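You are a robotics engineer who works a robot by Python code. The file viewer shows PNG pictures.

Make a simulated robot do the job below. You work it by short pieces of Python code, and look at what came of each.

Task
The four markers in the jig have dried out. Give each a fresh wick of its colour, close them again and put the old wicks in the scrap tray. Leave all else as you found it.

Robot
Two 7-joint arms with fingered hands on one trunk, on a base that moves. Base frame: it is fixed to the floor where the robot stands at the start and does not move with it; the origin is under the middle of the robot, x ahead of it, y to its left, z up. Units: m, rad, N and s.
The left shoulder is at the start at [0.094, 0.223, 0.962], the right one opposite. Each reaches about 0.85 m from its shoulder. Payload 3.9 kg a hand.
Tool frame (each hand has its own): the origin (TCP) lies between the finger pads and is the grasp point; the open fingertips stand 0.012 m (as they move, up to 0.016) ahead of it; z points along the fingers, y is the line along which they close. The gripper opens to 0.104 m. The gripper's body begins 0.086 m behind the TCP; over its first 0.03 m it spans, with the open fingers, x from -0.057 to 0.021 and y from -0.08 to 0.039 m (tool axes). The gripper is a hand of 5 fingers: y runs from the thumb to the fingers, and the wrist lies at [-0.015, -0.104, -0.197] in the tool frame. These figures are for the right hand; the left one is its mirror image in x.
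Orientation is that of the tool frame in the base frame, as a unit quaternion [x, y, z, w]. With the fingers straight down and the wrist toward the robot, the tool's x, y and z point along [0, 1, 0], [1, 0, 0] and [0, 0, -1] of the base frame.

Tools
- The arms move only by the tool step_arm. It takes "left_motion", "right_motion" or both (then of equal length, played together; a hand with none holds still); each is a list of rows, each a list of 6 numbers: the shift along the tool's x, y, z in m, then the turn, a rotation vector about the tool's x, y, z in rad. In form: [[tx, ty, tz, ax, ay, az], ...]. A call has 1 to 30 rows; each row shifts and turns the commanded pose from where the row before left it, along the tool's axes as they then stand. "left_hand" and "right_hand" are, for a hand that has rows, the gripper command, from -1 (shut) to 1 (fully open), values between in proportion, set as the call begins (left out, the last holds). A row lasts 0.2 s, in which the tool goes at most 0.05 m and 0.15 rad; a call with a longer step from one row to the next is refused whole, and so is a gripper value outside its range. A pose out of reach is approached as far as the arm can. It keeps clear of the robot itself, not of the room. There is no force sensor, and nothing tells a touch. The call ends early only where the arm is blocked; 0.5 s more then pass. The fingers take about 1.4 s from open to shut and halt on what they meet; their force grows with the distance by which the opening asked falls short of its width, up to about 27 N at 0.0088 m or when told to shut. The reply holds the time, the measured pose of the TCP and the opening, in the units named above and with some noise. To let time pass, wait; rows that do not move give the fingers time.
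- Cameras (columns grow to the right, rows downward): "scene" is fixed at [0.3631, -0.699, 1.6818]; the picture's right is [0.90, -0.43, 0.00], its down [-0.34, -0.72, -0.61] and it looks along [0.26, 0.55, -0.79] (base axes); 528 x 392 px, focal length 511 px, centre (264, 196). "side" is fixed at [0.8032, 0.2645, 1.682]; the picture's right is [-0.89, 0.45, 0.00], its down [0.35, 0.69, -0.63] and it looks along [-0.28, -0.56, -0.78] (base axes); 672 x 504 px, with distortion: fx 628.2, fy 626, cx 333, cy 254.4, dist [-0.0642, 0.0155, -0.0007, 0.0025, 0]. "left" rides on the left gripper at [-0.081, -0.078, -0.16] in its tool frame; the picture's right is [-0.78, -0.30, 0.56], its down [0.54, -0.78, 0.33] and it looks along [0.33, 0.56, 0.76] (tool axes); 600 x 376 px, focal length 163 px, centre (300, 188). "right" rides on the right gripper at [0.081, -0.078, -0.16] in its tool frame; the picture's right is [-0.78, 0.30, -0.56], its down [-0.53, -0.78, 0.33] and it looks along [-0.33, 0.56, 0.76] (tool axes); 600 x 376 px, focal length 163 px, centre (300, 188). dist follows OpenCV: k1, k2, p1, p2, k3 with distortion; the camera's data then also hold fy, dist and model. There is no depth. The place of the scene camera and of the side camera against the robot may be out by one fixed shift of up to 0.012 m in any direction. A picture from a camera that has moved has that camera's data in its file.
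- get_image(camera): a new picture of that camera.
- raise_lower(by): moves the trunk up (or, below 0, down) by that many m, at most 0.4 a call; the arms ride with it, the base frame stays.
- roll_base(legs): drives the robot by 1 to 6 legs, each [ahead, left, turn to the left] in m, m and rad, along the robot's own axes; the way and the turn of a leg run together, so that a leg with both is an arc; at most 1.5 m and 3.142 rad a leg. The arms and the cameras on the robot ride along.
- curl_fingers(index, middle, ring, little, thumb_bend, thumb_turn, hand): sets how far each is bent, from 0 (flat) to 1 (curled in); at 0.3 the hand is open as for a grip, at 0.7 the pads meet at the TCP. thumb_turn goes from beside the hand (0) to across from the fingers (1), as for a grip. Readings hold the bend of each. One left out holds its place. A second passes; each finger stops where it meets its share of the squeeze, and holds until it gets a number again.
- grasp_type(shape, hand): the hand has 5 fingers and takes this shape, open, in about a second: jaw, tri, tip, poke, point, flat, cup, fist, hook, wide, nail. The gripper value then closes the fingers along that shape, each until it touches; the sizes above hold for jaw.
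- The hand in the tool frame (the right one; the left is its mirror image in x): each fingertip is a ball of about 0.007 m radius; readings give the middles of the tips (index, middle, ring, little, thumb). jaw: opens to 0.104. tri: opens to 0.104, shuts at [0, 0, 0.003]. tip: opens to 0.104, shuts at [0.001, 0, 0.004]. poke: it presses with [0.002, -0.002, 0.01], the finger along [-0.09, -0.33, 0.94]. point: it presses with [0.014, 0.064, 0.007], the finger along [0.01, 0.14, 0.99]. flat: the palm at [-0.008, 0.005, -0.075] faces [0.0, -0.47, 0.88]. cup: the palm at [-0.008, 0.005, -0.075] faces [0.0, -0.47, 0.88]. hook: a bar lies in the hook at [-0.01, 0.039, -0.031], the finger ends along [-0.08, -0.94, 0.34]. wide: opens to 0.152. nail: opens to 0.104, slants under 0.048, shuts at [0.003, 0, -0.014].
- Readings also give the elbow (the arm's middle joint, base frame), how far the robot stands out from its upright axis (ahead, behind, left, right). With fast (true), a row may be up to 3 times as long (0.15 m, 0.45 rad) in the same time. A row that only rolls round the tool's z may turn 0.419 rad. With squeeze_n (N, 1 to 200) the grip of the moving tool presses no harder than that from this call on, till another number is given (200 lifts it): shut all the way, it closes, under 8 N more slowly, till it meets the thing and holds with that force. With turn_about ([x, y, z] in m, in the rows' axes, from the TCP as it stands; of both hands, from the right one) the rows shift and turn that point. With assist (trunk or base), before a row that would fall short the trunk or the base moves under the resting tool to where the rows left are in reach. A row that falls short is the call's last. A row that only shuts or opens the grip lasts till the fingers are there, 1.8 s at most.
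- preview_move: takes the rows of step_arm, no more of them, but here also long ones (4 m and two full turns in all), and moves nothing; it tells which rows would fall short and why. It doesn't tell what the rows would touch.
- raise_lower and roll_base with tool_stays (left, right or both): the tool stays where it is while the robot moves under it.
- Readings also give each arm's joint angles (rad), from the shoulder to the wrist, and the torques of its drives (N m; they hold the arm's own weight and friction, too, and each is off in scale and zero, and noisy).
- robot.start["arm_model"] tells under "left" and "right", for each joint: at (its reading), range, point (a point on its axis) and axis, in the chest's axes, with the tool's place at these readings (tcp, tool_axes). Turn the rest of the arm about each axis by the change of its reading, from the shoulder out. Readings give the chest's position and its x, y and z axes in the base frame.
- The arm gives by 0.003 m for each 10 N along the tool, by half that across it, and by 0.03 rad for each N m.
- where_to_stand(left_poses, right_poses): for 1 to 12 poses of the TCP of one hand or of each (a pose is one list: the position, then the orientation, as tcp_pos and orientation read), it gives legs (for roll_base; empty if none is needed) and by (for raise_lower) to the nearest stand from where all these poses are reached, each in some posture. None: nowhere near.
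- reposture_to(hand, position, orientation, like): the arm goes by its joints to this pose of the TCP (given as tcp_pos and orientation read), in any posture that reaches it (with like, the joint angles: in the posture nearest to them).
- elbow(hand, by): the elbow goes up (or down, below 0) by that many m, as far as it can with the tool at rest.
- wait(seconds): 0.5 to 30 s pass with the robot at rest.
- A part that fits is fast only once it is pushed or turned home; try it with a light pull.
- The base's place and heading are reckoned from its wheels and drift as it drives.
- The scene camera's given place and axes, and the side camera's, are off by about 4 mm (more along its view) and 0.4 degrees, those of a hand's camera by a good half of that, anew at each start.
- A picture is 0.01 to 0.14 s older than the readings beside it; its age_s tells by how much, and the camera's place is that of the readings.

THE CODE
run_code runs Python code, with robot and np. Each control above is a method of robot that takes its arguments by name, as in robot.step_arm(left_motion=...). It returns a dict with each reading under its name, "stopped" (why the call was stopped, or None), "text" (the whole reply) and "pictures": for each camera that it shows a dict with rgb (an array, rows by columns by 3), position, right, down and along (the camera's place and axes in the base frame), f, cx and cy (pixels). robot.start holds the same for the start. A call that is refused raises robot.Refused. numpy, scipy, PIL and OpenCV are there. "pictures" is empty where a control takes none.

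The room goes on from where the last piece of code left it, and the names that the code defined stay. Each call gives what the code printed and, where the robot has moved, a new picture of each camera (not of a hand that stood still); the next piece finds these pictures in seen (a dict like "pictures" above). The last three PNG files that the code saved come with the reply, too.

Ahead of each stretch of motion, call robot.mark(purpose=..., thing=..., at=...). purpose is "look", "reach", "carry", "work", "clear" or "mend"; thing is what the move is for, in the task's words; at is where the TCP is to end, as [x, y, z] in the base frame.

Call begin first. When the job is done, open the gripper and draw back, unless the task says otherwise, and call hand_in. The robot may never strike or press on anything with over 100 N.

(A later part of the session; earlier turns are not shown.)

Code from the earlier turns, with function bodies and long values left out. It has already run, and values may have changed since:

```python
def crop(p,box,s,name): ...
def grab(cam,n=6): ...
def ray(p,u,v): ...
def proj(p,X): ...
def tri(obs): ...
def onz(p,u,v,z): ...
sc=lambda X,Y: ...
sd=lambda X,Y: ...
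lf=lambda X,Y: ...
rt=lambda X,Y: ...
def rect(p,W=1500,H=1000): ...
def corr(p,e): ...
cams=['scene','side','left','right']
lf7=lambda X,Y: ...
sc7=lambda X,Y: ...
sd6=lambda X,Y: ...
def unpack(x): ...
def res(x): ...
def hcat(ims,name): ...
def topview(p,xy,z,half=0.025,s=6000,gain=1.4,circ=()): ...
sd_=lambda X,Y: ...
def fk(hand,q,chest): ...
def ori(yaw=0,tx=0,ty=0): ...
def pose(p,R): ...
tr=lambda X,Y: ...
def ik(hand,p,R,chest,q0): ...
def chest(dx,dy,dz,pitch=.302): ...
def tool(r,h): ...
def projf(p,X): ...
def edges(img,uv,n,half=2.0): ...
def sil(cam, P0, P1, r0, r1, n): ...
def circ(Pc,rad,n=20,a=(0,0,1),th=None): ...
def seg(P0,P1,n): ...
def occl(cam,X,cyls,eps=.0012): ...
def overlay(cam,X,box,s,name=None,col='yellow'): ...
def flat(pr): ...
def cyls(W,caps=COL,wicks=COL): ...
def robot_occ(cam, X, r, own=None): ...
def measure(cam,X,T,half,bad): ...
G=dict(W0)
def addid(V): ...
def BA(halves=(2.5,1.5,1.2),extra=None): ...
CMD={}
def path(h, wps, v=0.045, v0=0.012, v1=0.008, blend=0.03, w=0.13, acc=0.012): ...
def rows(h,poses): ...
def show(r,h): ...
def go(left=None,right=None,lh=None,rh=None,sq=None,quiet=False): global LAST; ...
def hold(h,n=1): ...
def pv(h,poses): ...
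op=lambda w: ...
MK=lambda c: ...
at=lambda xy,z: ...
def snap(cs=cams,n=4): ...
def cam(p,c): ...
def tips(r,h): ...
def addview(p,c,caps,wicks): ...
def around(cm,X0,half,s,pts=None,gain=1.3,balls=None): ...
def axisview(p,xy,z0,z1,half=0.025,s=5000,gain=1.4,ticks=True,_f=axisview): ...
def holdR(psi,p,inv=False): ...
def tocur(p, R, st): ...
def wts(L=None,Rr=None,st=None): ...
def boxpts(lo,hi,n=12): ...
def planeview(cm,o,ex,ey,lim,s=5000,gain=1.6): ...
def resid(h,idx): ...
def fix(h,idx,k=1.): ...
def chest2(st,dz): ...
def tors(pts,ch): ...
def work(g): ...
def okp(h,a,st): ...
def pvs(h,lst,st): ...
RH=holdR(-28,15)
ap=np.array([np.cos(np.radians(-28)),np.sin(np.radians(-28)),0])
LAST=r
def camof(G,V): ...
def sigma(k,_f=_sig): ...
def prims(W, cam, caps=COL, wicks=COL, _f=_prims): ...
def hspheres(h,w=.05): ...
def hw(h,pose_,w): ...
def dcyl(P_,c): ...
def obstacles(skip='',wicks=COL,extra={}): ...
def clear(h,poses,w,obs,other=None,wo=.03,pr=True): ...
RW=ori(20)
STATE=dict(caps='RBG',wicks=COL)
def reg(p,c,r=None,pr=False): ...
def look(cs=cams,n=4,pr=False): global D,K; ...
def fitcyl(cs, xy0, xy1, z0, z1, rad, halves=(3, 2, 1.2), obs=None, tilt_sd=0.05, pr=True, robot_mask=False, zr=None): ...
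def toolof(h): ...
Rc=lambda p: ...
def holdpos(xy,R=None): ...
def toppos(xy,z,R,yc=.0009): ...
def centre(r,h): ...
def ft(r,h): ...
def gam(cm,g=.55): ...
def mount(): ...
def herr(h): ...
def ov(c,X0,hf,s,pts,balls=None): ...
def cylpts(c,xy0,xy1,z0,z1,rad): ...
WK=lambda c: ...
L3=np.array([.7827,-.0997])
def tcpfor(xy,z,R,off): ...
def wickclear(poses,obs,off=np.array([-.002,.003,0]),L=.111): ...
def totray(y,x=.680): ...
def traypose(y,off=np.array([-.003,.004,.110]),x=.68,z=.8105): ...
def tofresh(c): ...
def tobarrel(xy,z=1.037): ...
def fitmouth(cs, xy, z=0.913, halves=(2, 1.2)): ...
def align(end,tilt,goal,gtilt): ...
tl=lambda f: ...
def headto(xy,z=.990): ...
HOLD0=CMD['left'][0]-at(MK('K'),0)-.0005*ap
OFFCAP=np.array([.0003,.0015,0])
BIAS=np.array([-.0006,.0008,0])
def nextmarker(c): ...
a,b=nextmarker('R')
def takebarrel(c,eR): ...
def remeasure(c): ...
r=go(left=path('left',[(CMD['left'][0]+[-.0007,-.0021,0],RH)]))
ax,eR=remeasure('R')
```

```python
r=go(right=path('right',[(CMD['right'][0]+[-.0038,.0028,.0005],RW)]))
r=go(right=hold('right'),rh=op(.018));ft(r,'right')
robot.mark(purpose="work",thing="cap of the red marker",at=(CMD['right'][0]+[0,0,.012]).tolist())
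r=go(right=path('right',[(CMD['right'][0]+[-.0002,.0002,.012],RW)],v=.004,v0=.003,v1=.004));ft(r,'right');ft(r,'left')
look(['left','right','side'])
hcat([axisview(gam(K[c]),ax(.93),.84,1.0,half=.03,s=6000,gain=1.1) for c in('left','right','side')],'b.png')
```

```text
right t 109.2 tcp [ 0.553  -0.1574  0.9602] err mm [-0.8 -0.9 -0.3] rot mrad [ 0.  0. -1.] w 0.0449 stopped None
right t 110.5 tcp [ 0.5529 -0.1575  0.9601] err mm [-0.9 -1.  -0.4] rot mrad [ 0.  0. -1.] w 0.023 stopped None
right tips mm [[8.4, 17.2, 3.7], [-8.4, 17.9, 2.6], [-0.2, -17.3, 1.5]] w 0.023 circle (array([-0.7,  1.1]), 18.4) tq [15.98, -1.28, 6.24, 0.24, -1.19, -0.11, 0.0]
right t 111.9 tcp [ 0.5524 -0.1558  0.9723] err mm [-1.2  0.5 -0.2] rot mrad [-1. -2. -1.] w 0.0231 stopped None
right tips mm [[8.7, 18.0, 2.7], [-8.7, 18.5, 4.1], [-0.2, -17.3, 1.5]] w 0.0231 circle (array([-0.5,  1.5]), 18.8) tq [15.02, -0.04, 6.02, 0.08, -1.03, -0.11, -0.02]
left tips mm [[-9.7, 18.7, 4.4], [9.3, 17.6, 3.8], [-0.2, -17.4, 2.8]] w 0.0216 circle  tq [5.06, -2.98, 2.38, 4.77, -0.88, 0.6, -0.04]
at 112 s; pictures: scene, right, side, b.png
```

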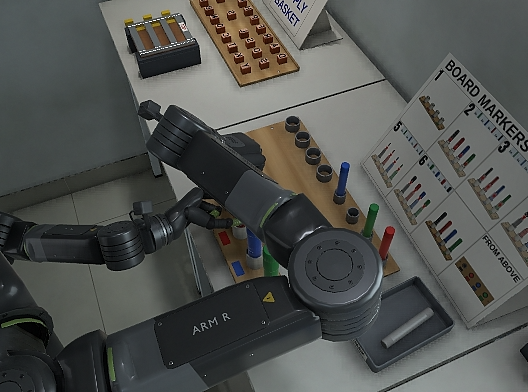

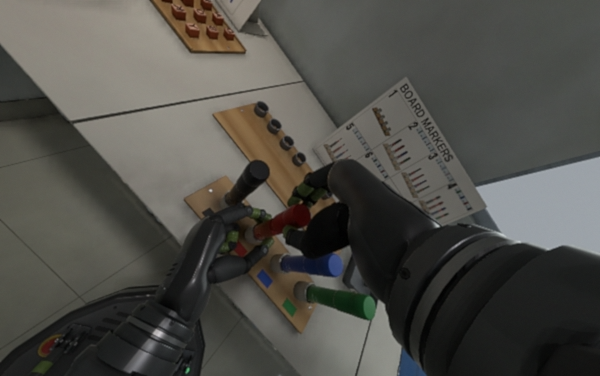

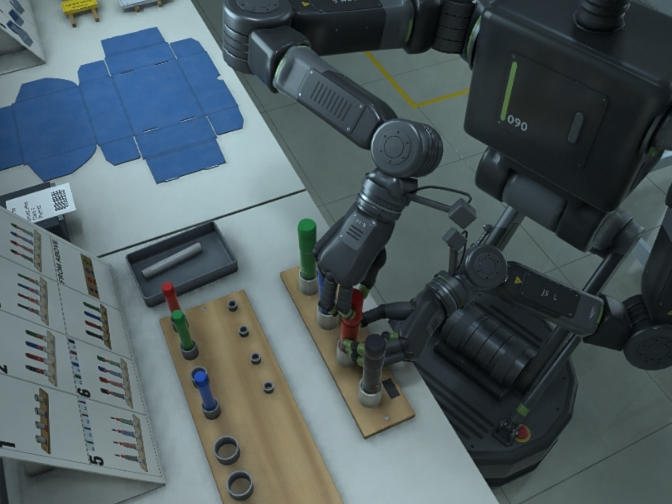

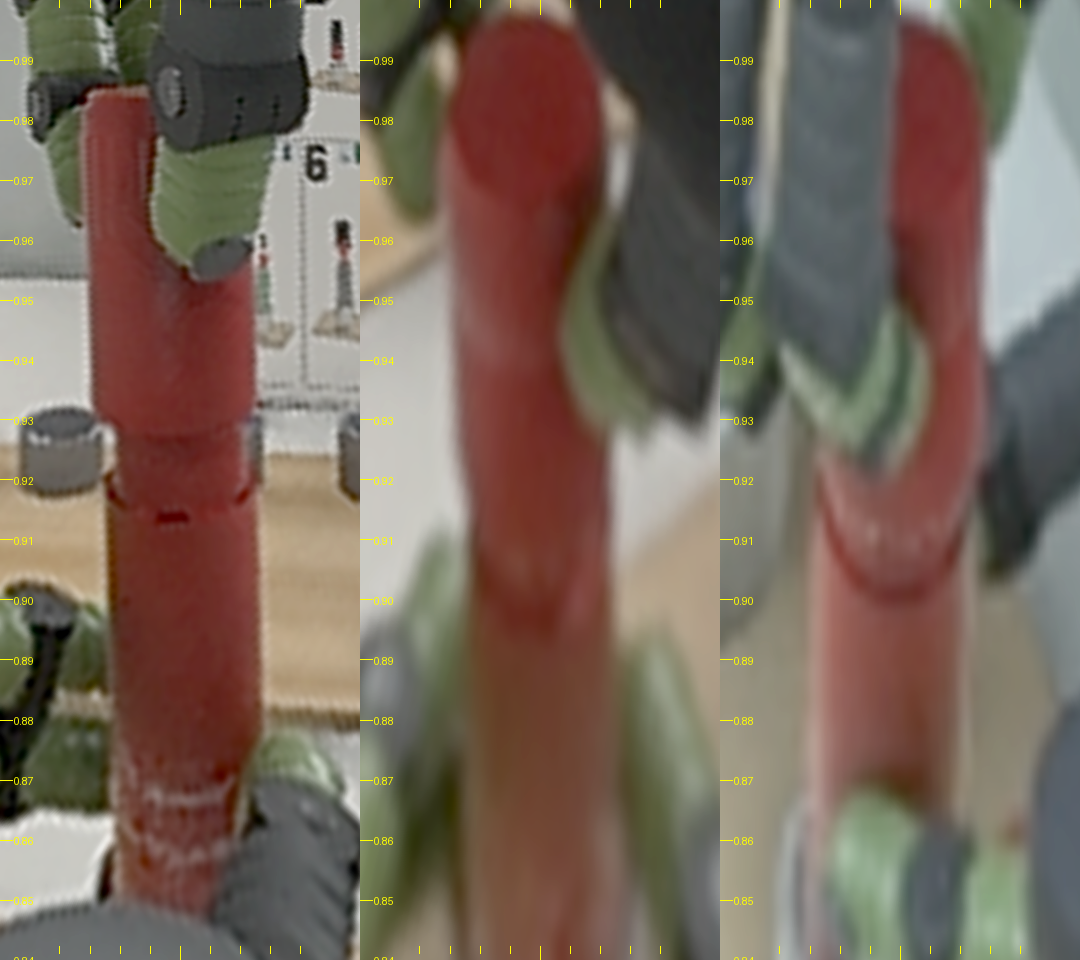

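```python
r=go(right=path('right',[(CMD['right'][0]+[-.0003,.0005,.052],RW)],v=.016,v0=.006));ft(r,'right')
look(n=6);eR=herr('right')
A0=ax(.92)
hx=fitcyl(['left','right','side'],ax(.99),ax(.99),.985,1.008,.0136,zr={'right':(.985,.998),'side':(.985,.998)},tilt_sd=.03)
print('cap offset in tool',RW.T@(at(hx(.985),0)-at(toolof('right')[0],0)))
hcat([axisview(gam(K[c]),A0,.88,1.03,half=.025,s=7000,gain=1.1) for c in('left','right','side')],'b.png')
```

```text
right t 113.2 tcp [ 0.5535 -0.1566  1.0244] err mm [ 0.2 -0.8 -0.1] rot mrad [-1. -2. -1.] w 0.0231 stopped None
right tips mm [[7.5, 17.1, 3.0], [-8.6, 18.6, 2.6], [-0.9, -17.5, 1.6]] w 0.0231 circle (array([-2.1,  1.1]), 18.7) tq [15.76, -1.24, 6.18, -0.41, -1.01, -0.05, 0.04]
 cam-based right err mm [ 0.4 -0.3  0.2] rot [ 0.3  2.  -0.9]
axis z0.985 [ 0.5564 -0.1555] z1.008 [ 0.5562 -0.1546] r 0.0136 tilt mrad [-10.  38.] sd [0.3 0.2 0.5 0.2] {'left': (19, 0.19), 'right': (17, 0.15), 'side': (18, 0.12)}
cap offset in tool [-0.0004  0.0027  0.    ]
at 113 s; pictures: scene, right, side, b.png
```

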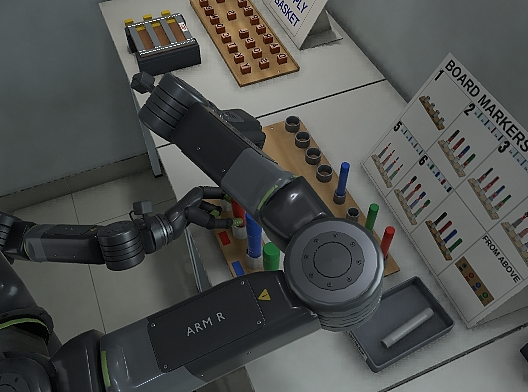

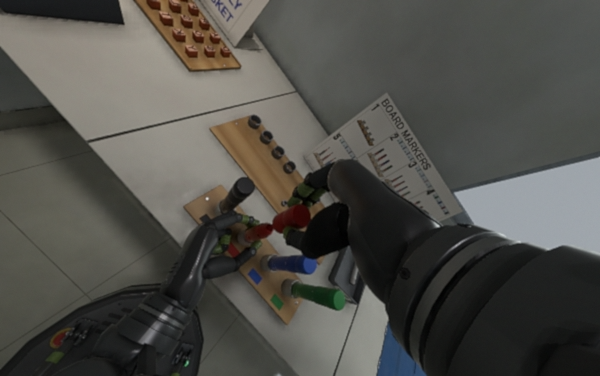

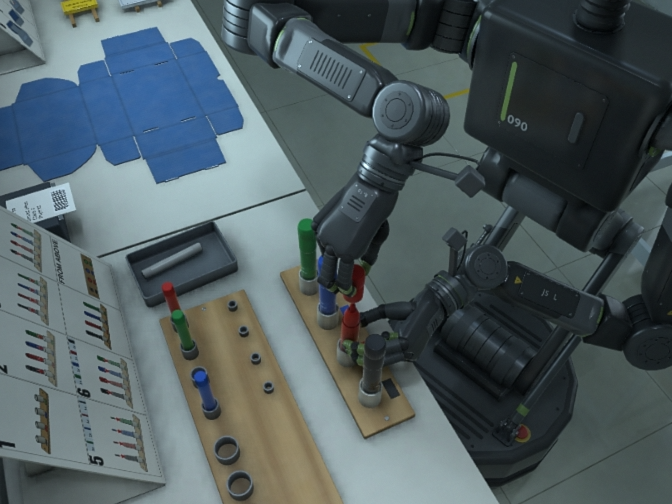

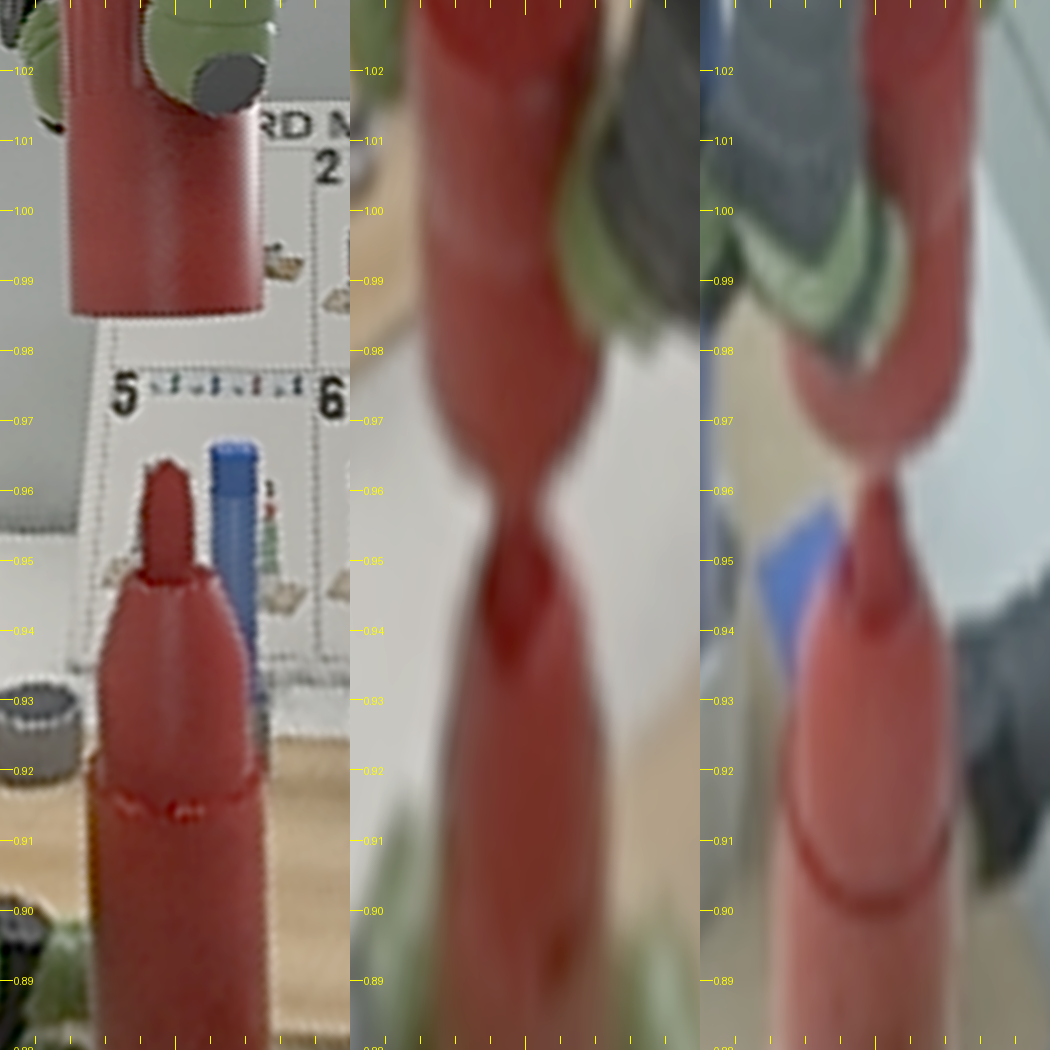

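```python
RINGS={'L%d'%i:(G['Lx%d'%i],G['Ly%d'%i],.8,.828,.018) for i in range(4)}
RINGS.update({'s%d'%i:(.6905-.002*i,-.166-.055*i,.8,.816,.008) for i in range(4)})
EX=dict(RINGS,cap=(*L3,.8,.859,.014))
ch=(np.array(LAST['chest position']),np.array(LAST['chest axes']).T)
for xy in[(.70,-.10),(.715,-.09),(.72,-.06),(.72,-.03),(.73,-.01),(.715,-.13),(.72,-.245),(.72,-.30)]:
    for g in(5,20,35):
        ps=[(at(xy,z),ori(g)) for z in(.83,.86)]
        o=[a for a in clear('right',ps,.036,obstacles(wicks='RBG',extra=EX),pr=False) if a[0]!='table']
        q,e,m_,pts=ik('right',ps[0][0],ps[0][1],ch,np.array(LAST['right_joint angles']))
        print(xy,g,o[:3],'margin',round(m_,2),round(e*1e3))
```

```text
(0.7, -0.1) 5 [('markerR', 11, 0), ('markerK', 12, 0), ('cap', 23, 0)] margin 0.58 0
(0.7, -0.1) 20 [('markerR', 9, 0), ('markerK', 21, 0), ('cap', 23, 0)] margin 0.64 0
(0.7, -0.1) 35 [('markerK', 9, 0), ('markerR', 20, 0), ('cap', 27, 0)] margin 0.72 0
(0.715, -0.09) 5 [('cap', 8, 0), ('L3', 12, 0), ('markerK', 15, 0)] margin 0.53 0
(0.715, -0.09) 20 [('cap', 10, 0), ('L3', 13, 0), ('markerR', 20, 0)] margin 0.61 0
(0.715, -0.09) 35 [('cap', 14, 0), ('markerK', 16, 0), ('L3', 17, 0)] margin 0.67 0
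(0.72, -0.06) 5 [('L2', 11, 0), ('markerK', 13, 0), ('cap', 20, 0)] margin 0.43 0
(0.72, -0.06) 20 [('L2', 11, 0), ('cap', 13, 0), ('markerK', 23, 0)] margin 0.51 0
(0.72, -0.06) 35 [('cap', 7, 0), ('L2', 10, 0), ('L3', 25, 0)] margin 0.56 0
(0.72, -0.03) 5 [('L2', 10, 0), ('markerK', 18, 0), ('L1', 22, 0)] margin 0.31 0
(0.72, -0.03) 20 [('L2', 12, 0), ('markerK', 20, 0), ('L1', 21, 0)] margin 0.4 0
(0.72, -0.03) 35 [('L2', 17, 0), ('L1', 22, 0), ('cap', 26, 0)] margin 0.46 0
(0.73, -0.01) 5 [('L1', 6, 0), ('L2', 12, 0), ('markerK', 32, 0)] margin 0.18 0
(0.73, -0.01) 20 [('L1', 7, 0), ('L2', 18, 0), ('markerK', 29, 0)] margin 0.29 0
(0.73, -0.01) 35 [('L1', 5, 0), ('L2', 20, 0), ('L0', 36, 0)] margin 0.36 0
(0.715, -0.13) 5 [('markerR', 12, 0), ('wickB', 14, 0), ('cap', 15, 0)] margin 0.64 0
(0.715, -0.13) 20 [('wickB', 5, 0), ('s0', 15, 0), ('cap', 15, 0)] margin 0.64 0
(0.715, -0.13) 35 [('wickB', 4, 0), ('s0', 10, 0), ('cap', 14, 0)] margin 0.74 0
(0.72, -0.245) 5 [('wickG', 5, 0), ('s1', 14, 0), ('s2', 17, 0)] margin 0.54 0
(0.72, -0.245) 20 [('wickG', -5, 0), ('s2', 12, 0), ('s1', 20, 0)] margin 0.57 0
(0.72, -0.245) 35 [('wickG', -6, 0), ('s2', 9, 0), ('markerB', 21, 0)] margin 0.68 0
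(0.72, -0.3) 5 [('wickR', 3, 0), ('wickG', 5, 0), ('s2', 15, 0)] margin 0.5 0
(0.72, -0.3) 20 [('wickR', -7, 0), ('wickG', 7, 0), ('s3', 13, 0)] margin 0.56 0
(0.72, -0.3) 35 [('wickR', -8, 0), ('wickG', 5, 0), ('s3', 10, 0)] margin 0.59 0
at 113 s; pictures: none, as the robot has not moved
```

```python
SPOT=np.array([.717,-.035])
def capto_ring(end,tilt):
    pa,Ra=align(end,tilt,at(L3,.835),np.zeros(2))
    return path('right',[(np.array([.64,CMD['right'][0][1]+.01,1.02]),Ra),(at(pa,.95),Ra),(pa,Ra)],blend=.04)
pl=capto_ring(at(hx(.9855),.9855),np.array([-.01,.025]))
clear('right',pl,.024,obstacles('R',wicks='RBG'));pv('right',pl)
robot.mark(purpose="carry",thing="cap of the red marker",at=at(pl[-1][0],.8445).tolist())
r=go(right=pl);ft(r,'right')
look(pr=False);herr('right')
hx=fitcyl(['left','right','side'],L3,L3,.838,.858,.0136,tilt_sd=.02)
hcat([axisview(gam(K[c]),L3,.79,.90,half=.025,s=7000,gain=1.1) for c in('left','right','side')],'b.png')
```

```text
right 10 rows; clearance mm [('wickB', 17, 9), ('table', 54, 9), ('markerK', 61, 0), ('markerB', 70, 0)]
every row is in reach
right fingertips at the last pose, as now bent (base frame): [[0.793, -0.088, 0.871], [0.8, -0.103, 0.871], [0.785, -0.128, 0.938], [0.788, -0.14, 0.943], [0.764, -0.108, 0.872]]
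right t 115.8 tcp [ 0.7802 -0.1005  0.8739] err mm [ 0.2  0.5 -0.1] rot mrad [ 4. -3.  1.] w 0.0227 stopped None
right tips mm [[7.5, 17.1, 3.0], [-8.6, 18.1, 4.3], [-0.5, -17.7, 1.8]] w 0.0227 circle (array([-1.6,  0.9]), 18.6) tq [20.97, -0.28, 5.01, 0.85, -0.75, -0.46, 0.04]
 cam-based right err mm [0.7 0.6 0.2] rot [ 3.8 -4.1  0.4]
axis z0.838 [ 0.7833 -0.0983] z0.858 [ 0.7831 -0.0983] r 0.0136 tilt mrad [-9.  3.] sd [0.3 0.2 0.2 0.2] {'left': (24, 0.09), 'right': (16, 0.23), 'side': (24, 0.32)}
at 116 s; pictures: scene, right, side, b.png
```

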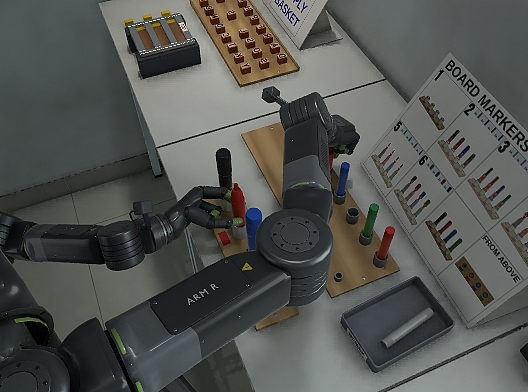

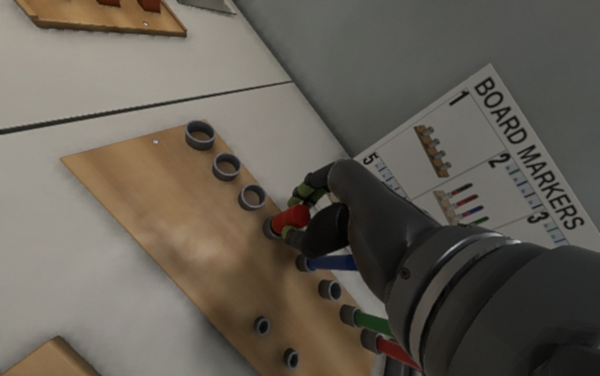

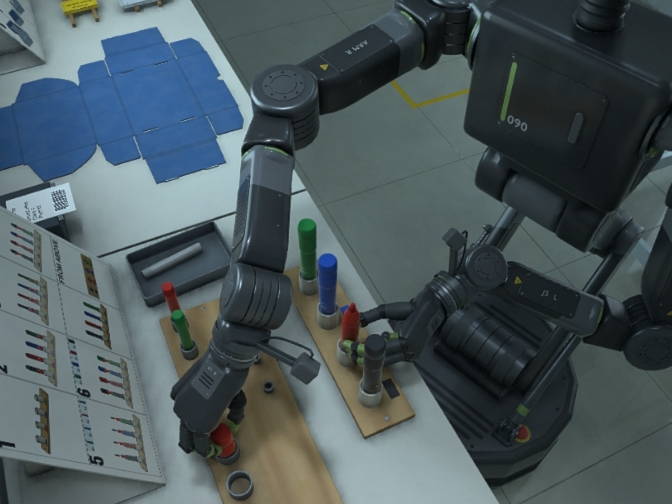

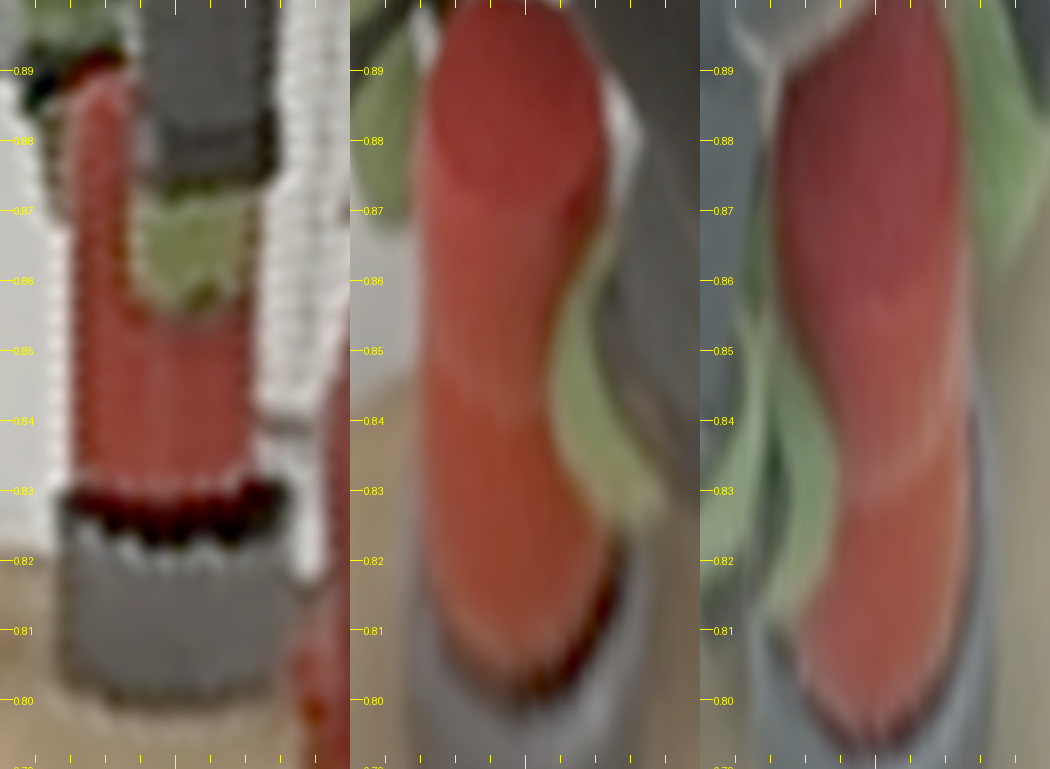

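```python
def setcap(dxy,z=.8448):
    p0=CMD['right'][0]+np.r_[dxy,0]
    r=go(right=path('right',[(p0-[0,0,.003],None),(at(p0,z),None)],v=.01,v0=.003,v1=.004,blend=.002,acc=.003));ft(r,'right')
OFFCOL=np.array([.0002,.002,0])
def tocollar(c,xy):
    robot.mark(purpose="clear",thing="cap of the %s marker"%NAME[c],at=at(CMD['right'][0],.90).tolist())
    r=go(right=hold('right'),rh=op(.04))
    pt=tcpfor(xy,.985,RW,OFFCOL)
    pl=path('right',[(at(CMD['right'][0],.93),RW),(np.array([.70,pt[1]*.5+CMD['right'][0][1]*.5,1.0]),RW),(at(pt,1.005),RW),(pt,RW)],blend=.035)
    clear('right',pl,.04,obstacles(wicks=STATE['wicks']))
    robot.mark(purpose="reach",thing="collar of the %s marker"%NAME[c],at=at(pt,.929).tolist())
    r=go(right=pl)
    look(['left','right','side'],n=6);e=herr('right')
    cx=fitcyl(['left','right','side'],xy,xy,.921,.934,.0108,tilt_sd=.015)
    bx=fitcyl(['left','right','side'],xy,xy,.888,.915,.0123,tilt_sd=.015)
    hcat([axisview(gam(K[k]),xy,.87,1.0,half=.025,s=6000,gain=1.1) for k in('left','right','side')],'b.png')
    return cx,bx,e
NAME=dict(K='black',R='red',B='blue',G='green')
setcap([-.0004,-.0016])
cx,bx,eR=tocollar('R',np.array([.5563,-.1565]))
```

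```text
right t 117.3 tcp [ 0.7793 -0.1017  0.8462] err mm [-0.3  0.9  1.4] rot mrad [ 6. -5.  1.] w 0.0229 stopped None
right tips mm [[7.5, 17.1, 3.0], [-8.8, 17.5, 3.0], [-0.5, -17.7, 1.8]] w 0.0229 circle (array([-1.1,  0.7]), 18.5) tq [19.32, -1.14, 4.6, 0.4, -0.58, -0.37, -0.06]
right t 118.9 tcp [ 0.7807 -0.1025  0.8453] err mm [1.1 0.1 0.5] rot mrad [ 4. -3.  1.] w 0.0413 stopped None
right 11 rows; clearance mm [('markerR', 8, 10), ('wickB', 12, 0), ('markerK', 39, 10), ('table', 41, 0)]
right t 121.6 tcp [ 0.5533 -0.1572  0.986 ] err mm [-1.2  0.2  1. ] rot mrad [ 8. -3. -1.] w 0.0414 stopped None
 cam-based right err mm [-0.3  0.1 -0.6] rot [ 5.9 -1.6 -1.4]
axis z0.921 [ 0.5554 -0.1569] z0.934 [ 0.5554 -0.157 ] r 0.0113 tilt mrad [ 5. -4.] sd [0.2 0.2 0.2 0.1] {'left': (14, 0.17), 'right': (24, 0.41), 'side': (20, 0.09)}
axis z0.888 [ 0.5551 -0.1571] z0.915 [ 0.555  -0.1569] r 0.0125 tilt mrad [-2.  7.] sd [0.3 0.2 0.3 0.2] {'left': (24, 0.2), 'right': (19, 0.55), 'side': (16, 0.23)}
at 122 s; pictures: scene, right, side, b.png
```

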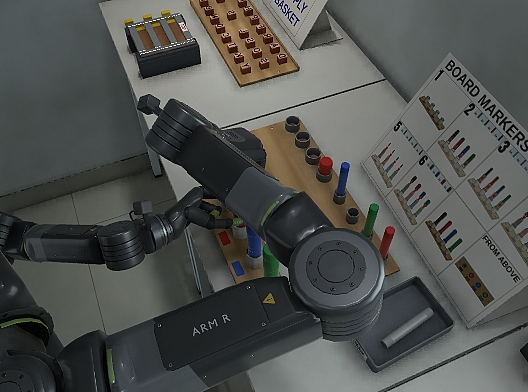

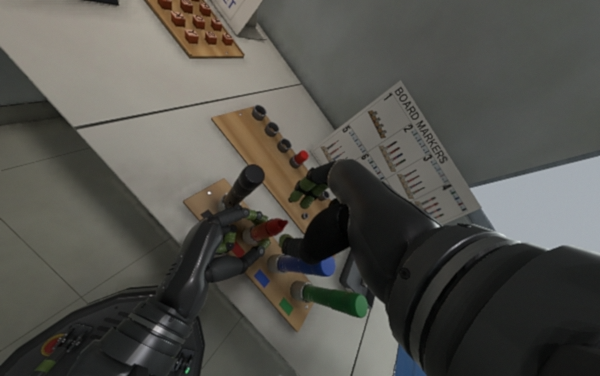

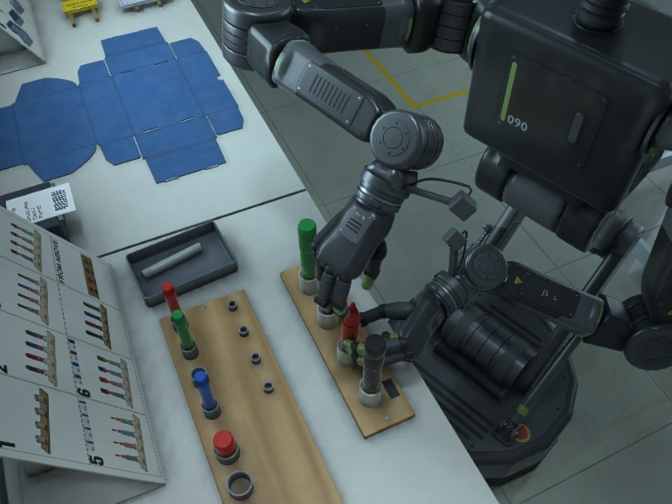

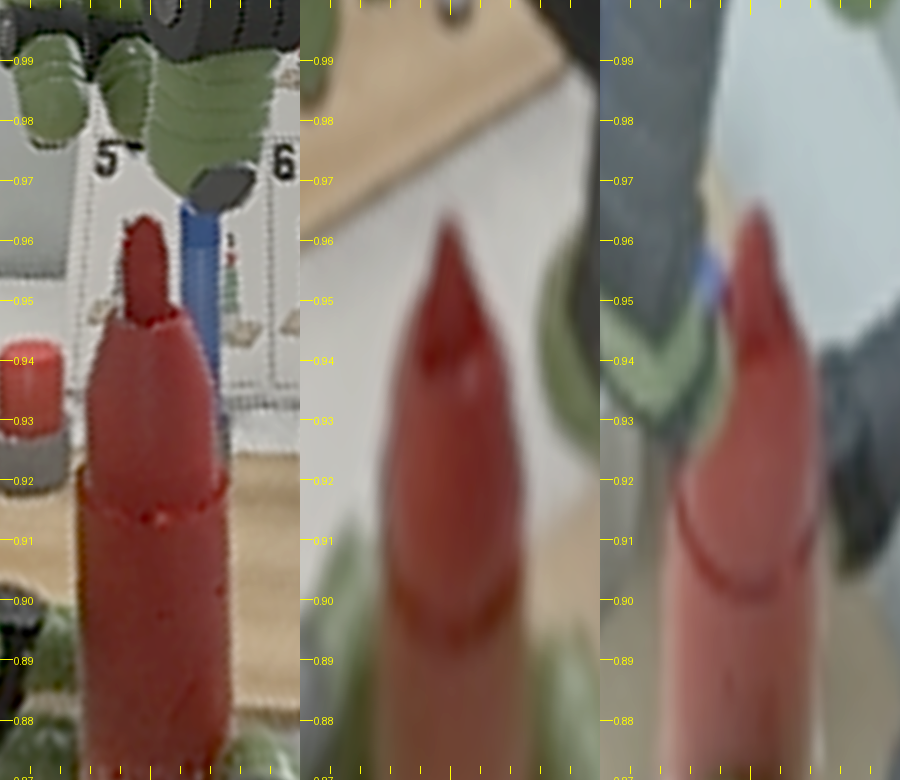

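```python
def gripcollar(c,xy,e):
    r=go(right=path('right',[(tcpfor(xy,.9295,RW,OFFCOL)-e*[1,1,0],RW)],v=.018))
    r=go(right=hold('right'),rh=op(.011));ft(r,'right')
    robot.mark(purpose="work",thing="collar of the %s marker"%NAME[c],at=(CMD['right'][0]+[0,0,.04]).tolist())
gripcollar('R',[.5556,-.1568],np.array([-.0005,.0001,0]))
r=go(right=path('right',[(CMD['right'][0]+[-.0001,.0002,.014],RW)],v=.004,v0=.003,v1=.004));ft(r,'right');ft(r,'left')
look(['left','right','side'])
hcat([axisview(gam(K[c]),[.5556,-.1568],.84,1.0,half=.03,s=6000,gain=1.1) for c in('left','right','side')],'b.png')
```

```text
right t 122.9 tcp [ 0.5536 -0.1581  0.9289] err mm [-0.7 -0.3 -0.6] rot mrad [ 5. -3. -1.] w 0.0414 stopped None
right t 124.0 tcp [ 0.5556 -0.159   0.9307] err mm [ 1.3 -1.2  1.2] rot mrad [ 7. -0. -4.] w 0.0203 stopped None
right tips mm [[8.2, 14.1, 3.0], [-7.9, 15.7, 4.7], [0.4, -17.3, 1.3]] w 0.0203 circle (array([-1.4, -0.2]), 17.2) tq [15.11, -1.07, 5.73, 0.94, -0.86, 0.01, 0.04]
right t 125.4 tcp [ 0.5555 -0.1572  0.9396] err mm [ 1.3  0.4 -3.9] rot mrad [ 6.  1. -4.] w 0.012 stopped None
right tips mm [[9.0, 12.9, 4.5], [-7.6, 13.5, 4.8], [0.7, -15.9, 3.3]] w 0.012 circle (array([ 0.2, -0.2]), 15.7) tq [19.2, -1.54, 9.01, 0.73, -1.94, -0.23, 0.14]
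left tips mm [[-9.1, 17.0, 4.0], [8.8, 16.9, 4.0], [-1.3, -19.1, 2.5]] w 0.0216 circle  tq [2.05, -0.94, 0.52, 2.16, 0.5, -0.07, -0.33]
at 125 s; pictures: scene, right, left, side, b.png
```

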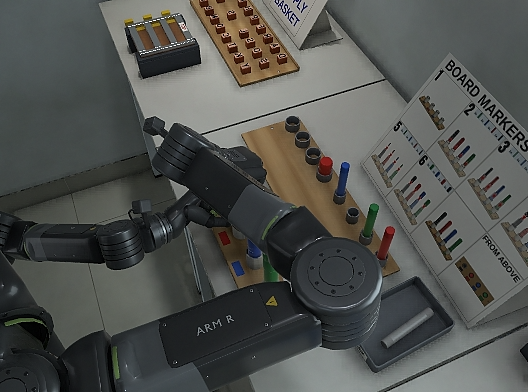

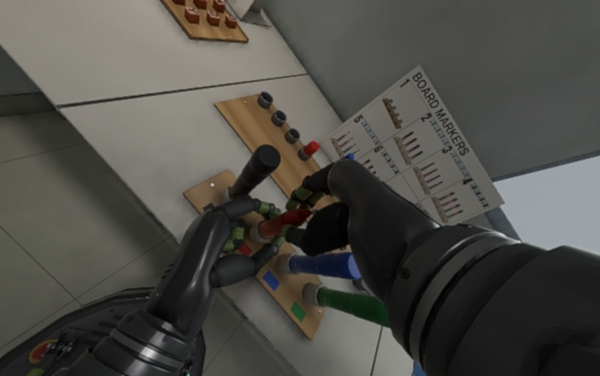

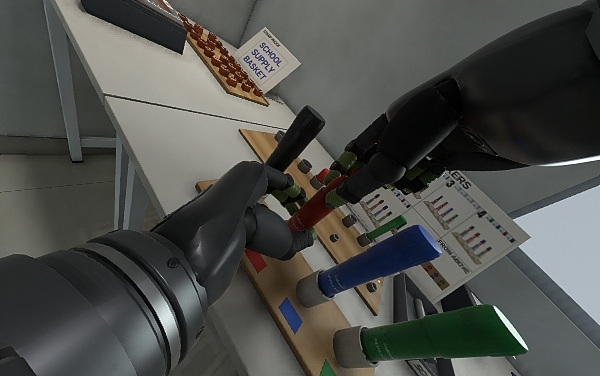

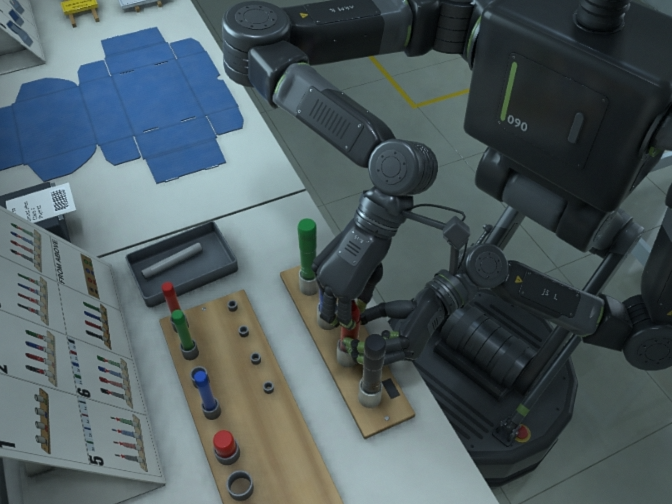

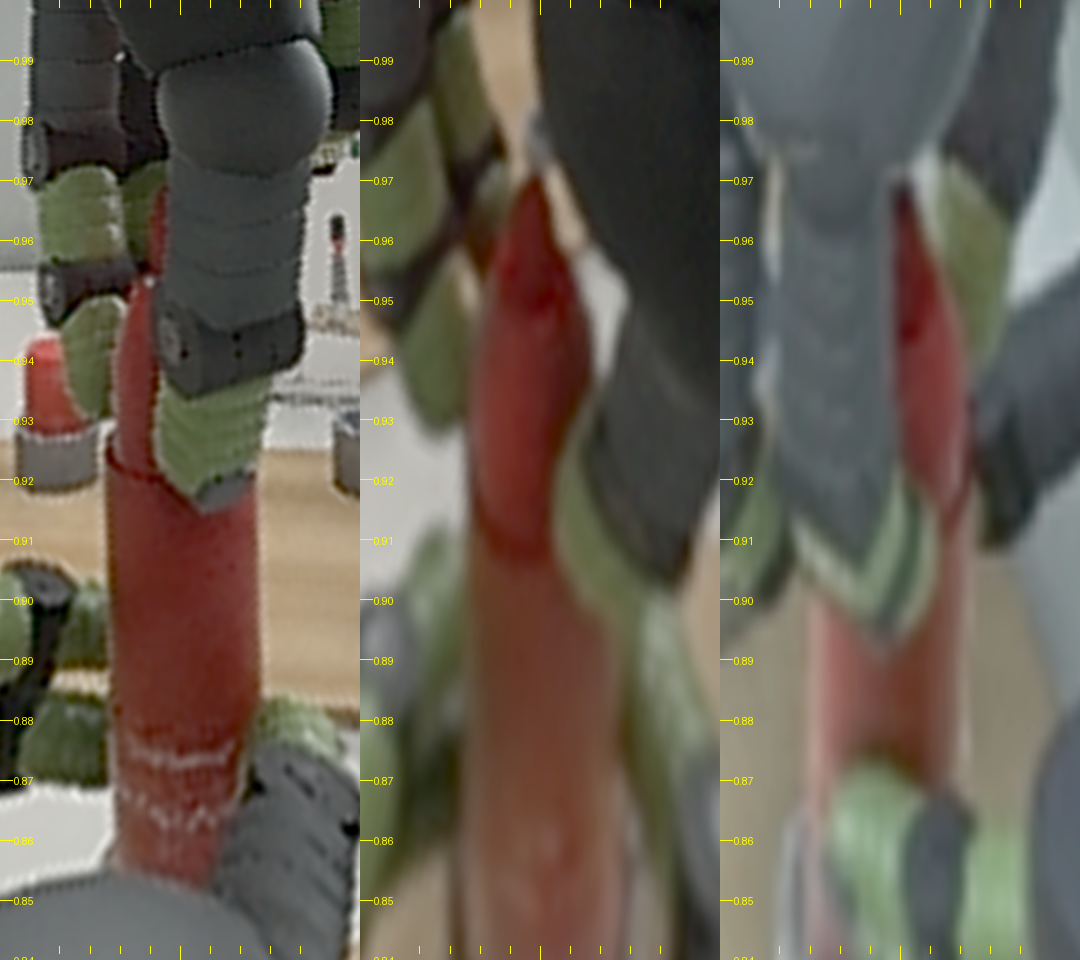

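```python
r=go(left=hold('left',2),right=hold('right',2)+path('right',[(CMD['right'][0]+[0,0,.010],RW)],v=.004,v0=.003,v1=.004),lh=op(.0145),rh=op(.005));ft(r,'right');ft(r,'left')
look(['left','right','side'])
hcat([axisview(gam(K[c]),[.5556,-.1568],.84,1.0,half=.03,s=6000,gain=1.1) for c in('left','right','side')],'b.png')
```

```text
left t 126.9 tcp [ 0.5532 -0.1592  0.8768] err mm [-0.5  0.5 -0.1] rot mrad [ 5.  2. -5.] w 0.0197 stopped None
right t 126.9 tcp [ 0.5535 -0.1577  0.9524] err mm [-0.7 -0.1 -1.1] rot mrad [ 8.  1. -4.] w 0.012 stopped None
right tips mm [[8.8, 12.3, 3.5], [-9.2, 14.4, 4.8], [0.0, -14.6, 2.0]] w 0.012 circle (array([-1.7,  0.8]), 15.5) tq [15.62, -1.25, 6.04, 0.39, -1.15, -0.08, 0.04]
left tips mm [[-9.3, 17.1, 3.3], [7.7, 16.9, 4.6], [-0.3, -18.2, 2.9]] w 0.0197 circle  tq [4.49, -2.91, 2.06, 5.14, -1.03, 0.61, -0.03]
at 127 s; pictures: scene, right, left, side, b.png
```

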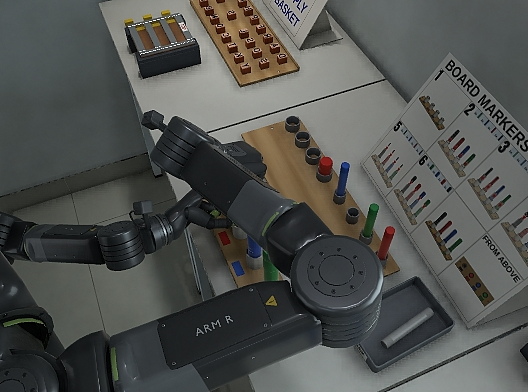

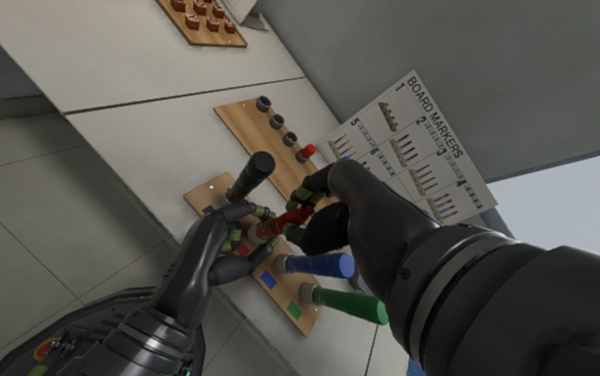

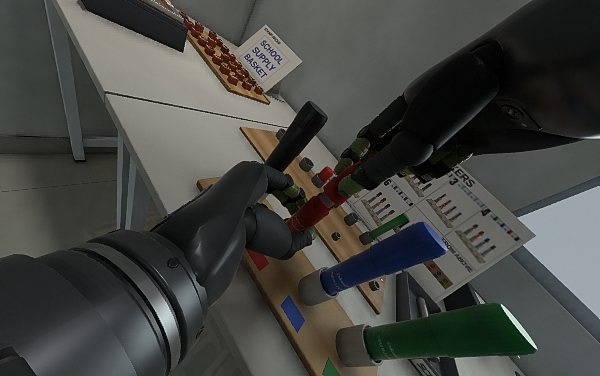

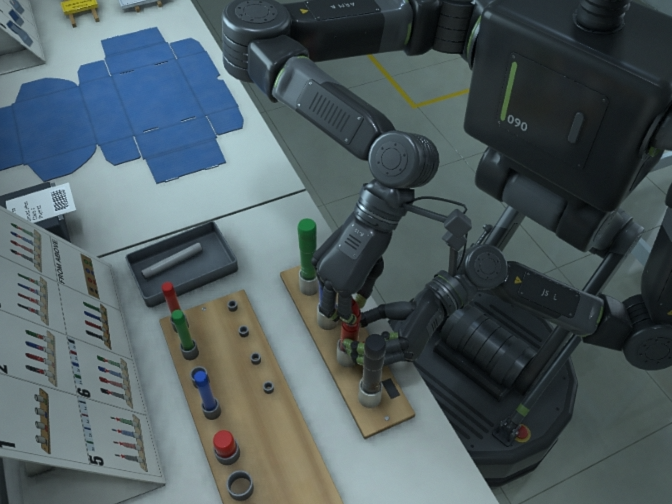

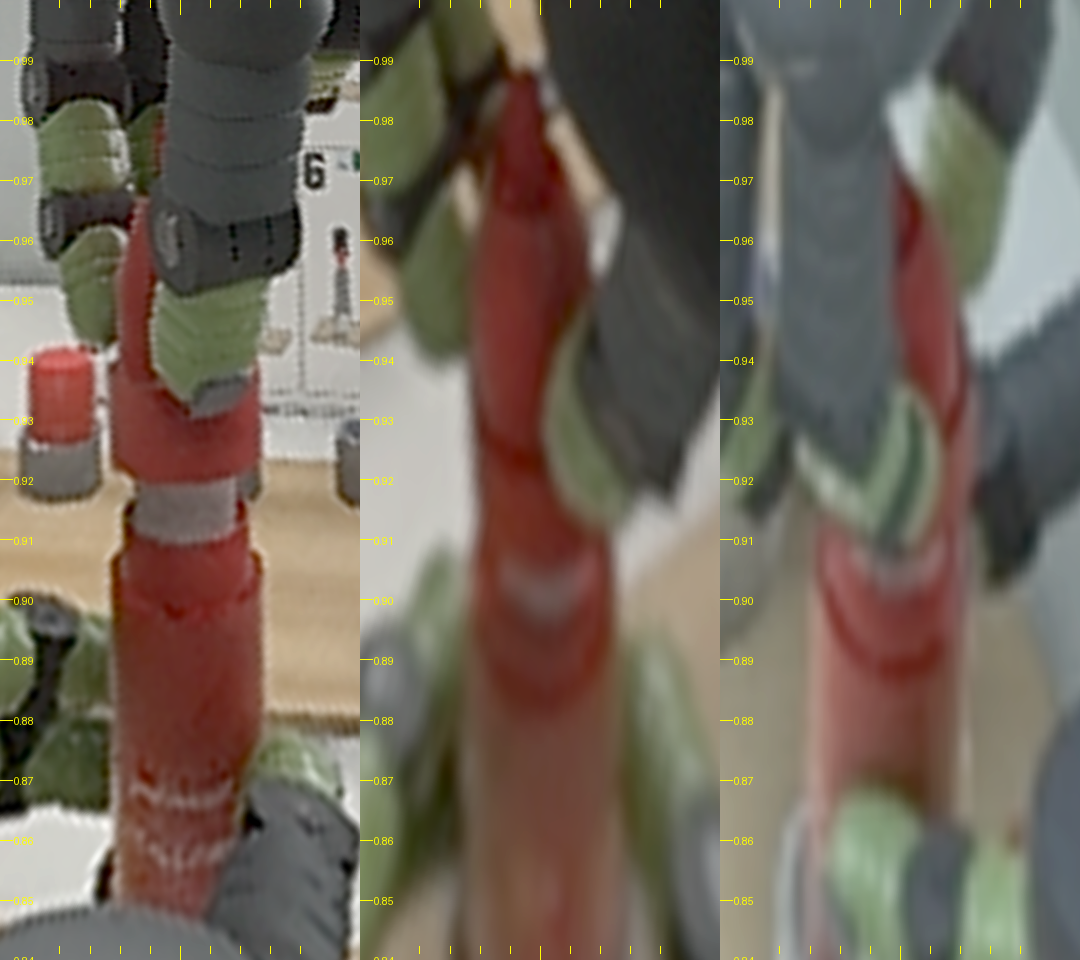

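```python
def tospot(z=.840):
    p0=CMD['right'][0];pt=tcpfor(SPOT,z,RW,OFFCOL)
    return path('right',[(at(p0,.985),RW),(np.array([.66,p0[1]+.03,.99]),RW),(at(pt,.94),RW),(pt,RW)],blend=.03,v0=.008)
pl=tospot();clear('right',pl,.016,obstacles('R',wicks='RBG',extra=EX));pv('right',pl)
robot.mark(purpose="carry",thing="collar of the red marker",at=at(pl[-1][0],.8325).tolist())
r=go(left=hold('left'),right=pl,lh=op(.018),rh=op(.0095));ft(r,'right');ft(r,'left')
look();herr('right')
hx=fitcyl(['left','right','side'],SPOT,SPOT,.813,.824,.0125,tilt_sd=.02)
hcat([axisview(gam(K[c]),SPOT,.785,.89,half=.025,s=7000,gain=1.1) for c in cams],'b.png')
```

```text
right 11 rows; clearance mm [('table', 20, 10), ('L2', 24, 10), ('markerK', 24, 10), ('cap', 28, 10)]
every row is in reach
right fingertips at the last pose, as now bent (base frame): [[0.723, -0.024, 0.836], [0.731, -0.04, 0.835], [0.72, -0.061, 0.906], [0.723, -0.073, 0.911], [0.701, -0.041, 0.838]]
left t 130.5 tcp [ 0.553  -0.1592  0.8768] err mm [-0.7  0.5 -0.1] rot mrad [ 0. -4. -4.] w 0.0202 stopped None
right t 130.5 tcp [ 0.7163 -0.037   0.8411] err mm [ 1.1 -1.1  1.1] rot mrad [ 6.  1. -4.] w 0.014 stopped None
right tips mm [[9.0, 12.7, 3.3], [-10.0, 13.1, 4.1], [1.1, -14.5, 3.2]] w 0.014 circle (array([-0.8,  0.8]), 15.4) tq [20.2, -1.25, 5.02, 0.76, -0.86, -0.31, 0.0]
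left tips mm [[-8.8, 16.7, 4.5], [8.7, 17.6, 3.8], [0.0, -19.3, 2.7]] w 0.0202 circle  tq [4.02, -2.56, 1.6, 5.15, -1.05, 0.77, 0.0]
 cam-based right err mm [ 0.3 -0.7  0.3] rot [ 4.2 -1.7  0.1]
axis z0.813 [ 0.7155 -0.0366] z0.824 [ 0.7154 -0.0366] r 0.0117 tilt mrad [-3. -3.] sd [0.2 0.3 0.2 0.3] {'left': (11, 0.2), 'right': (7, 0.11), 'side': (24, 0.56)}
at 130 s; pictures: scene, right, side, b.png
```

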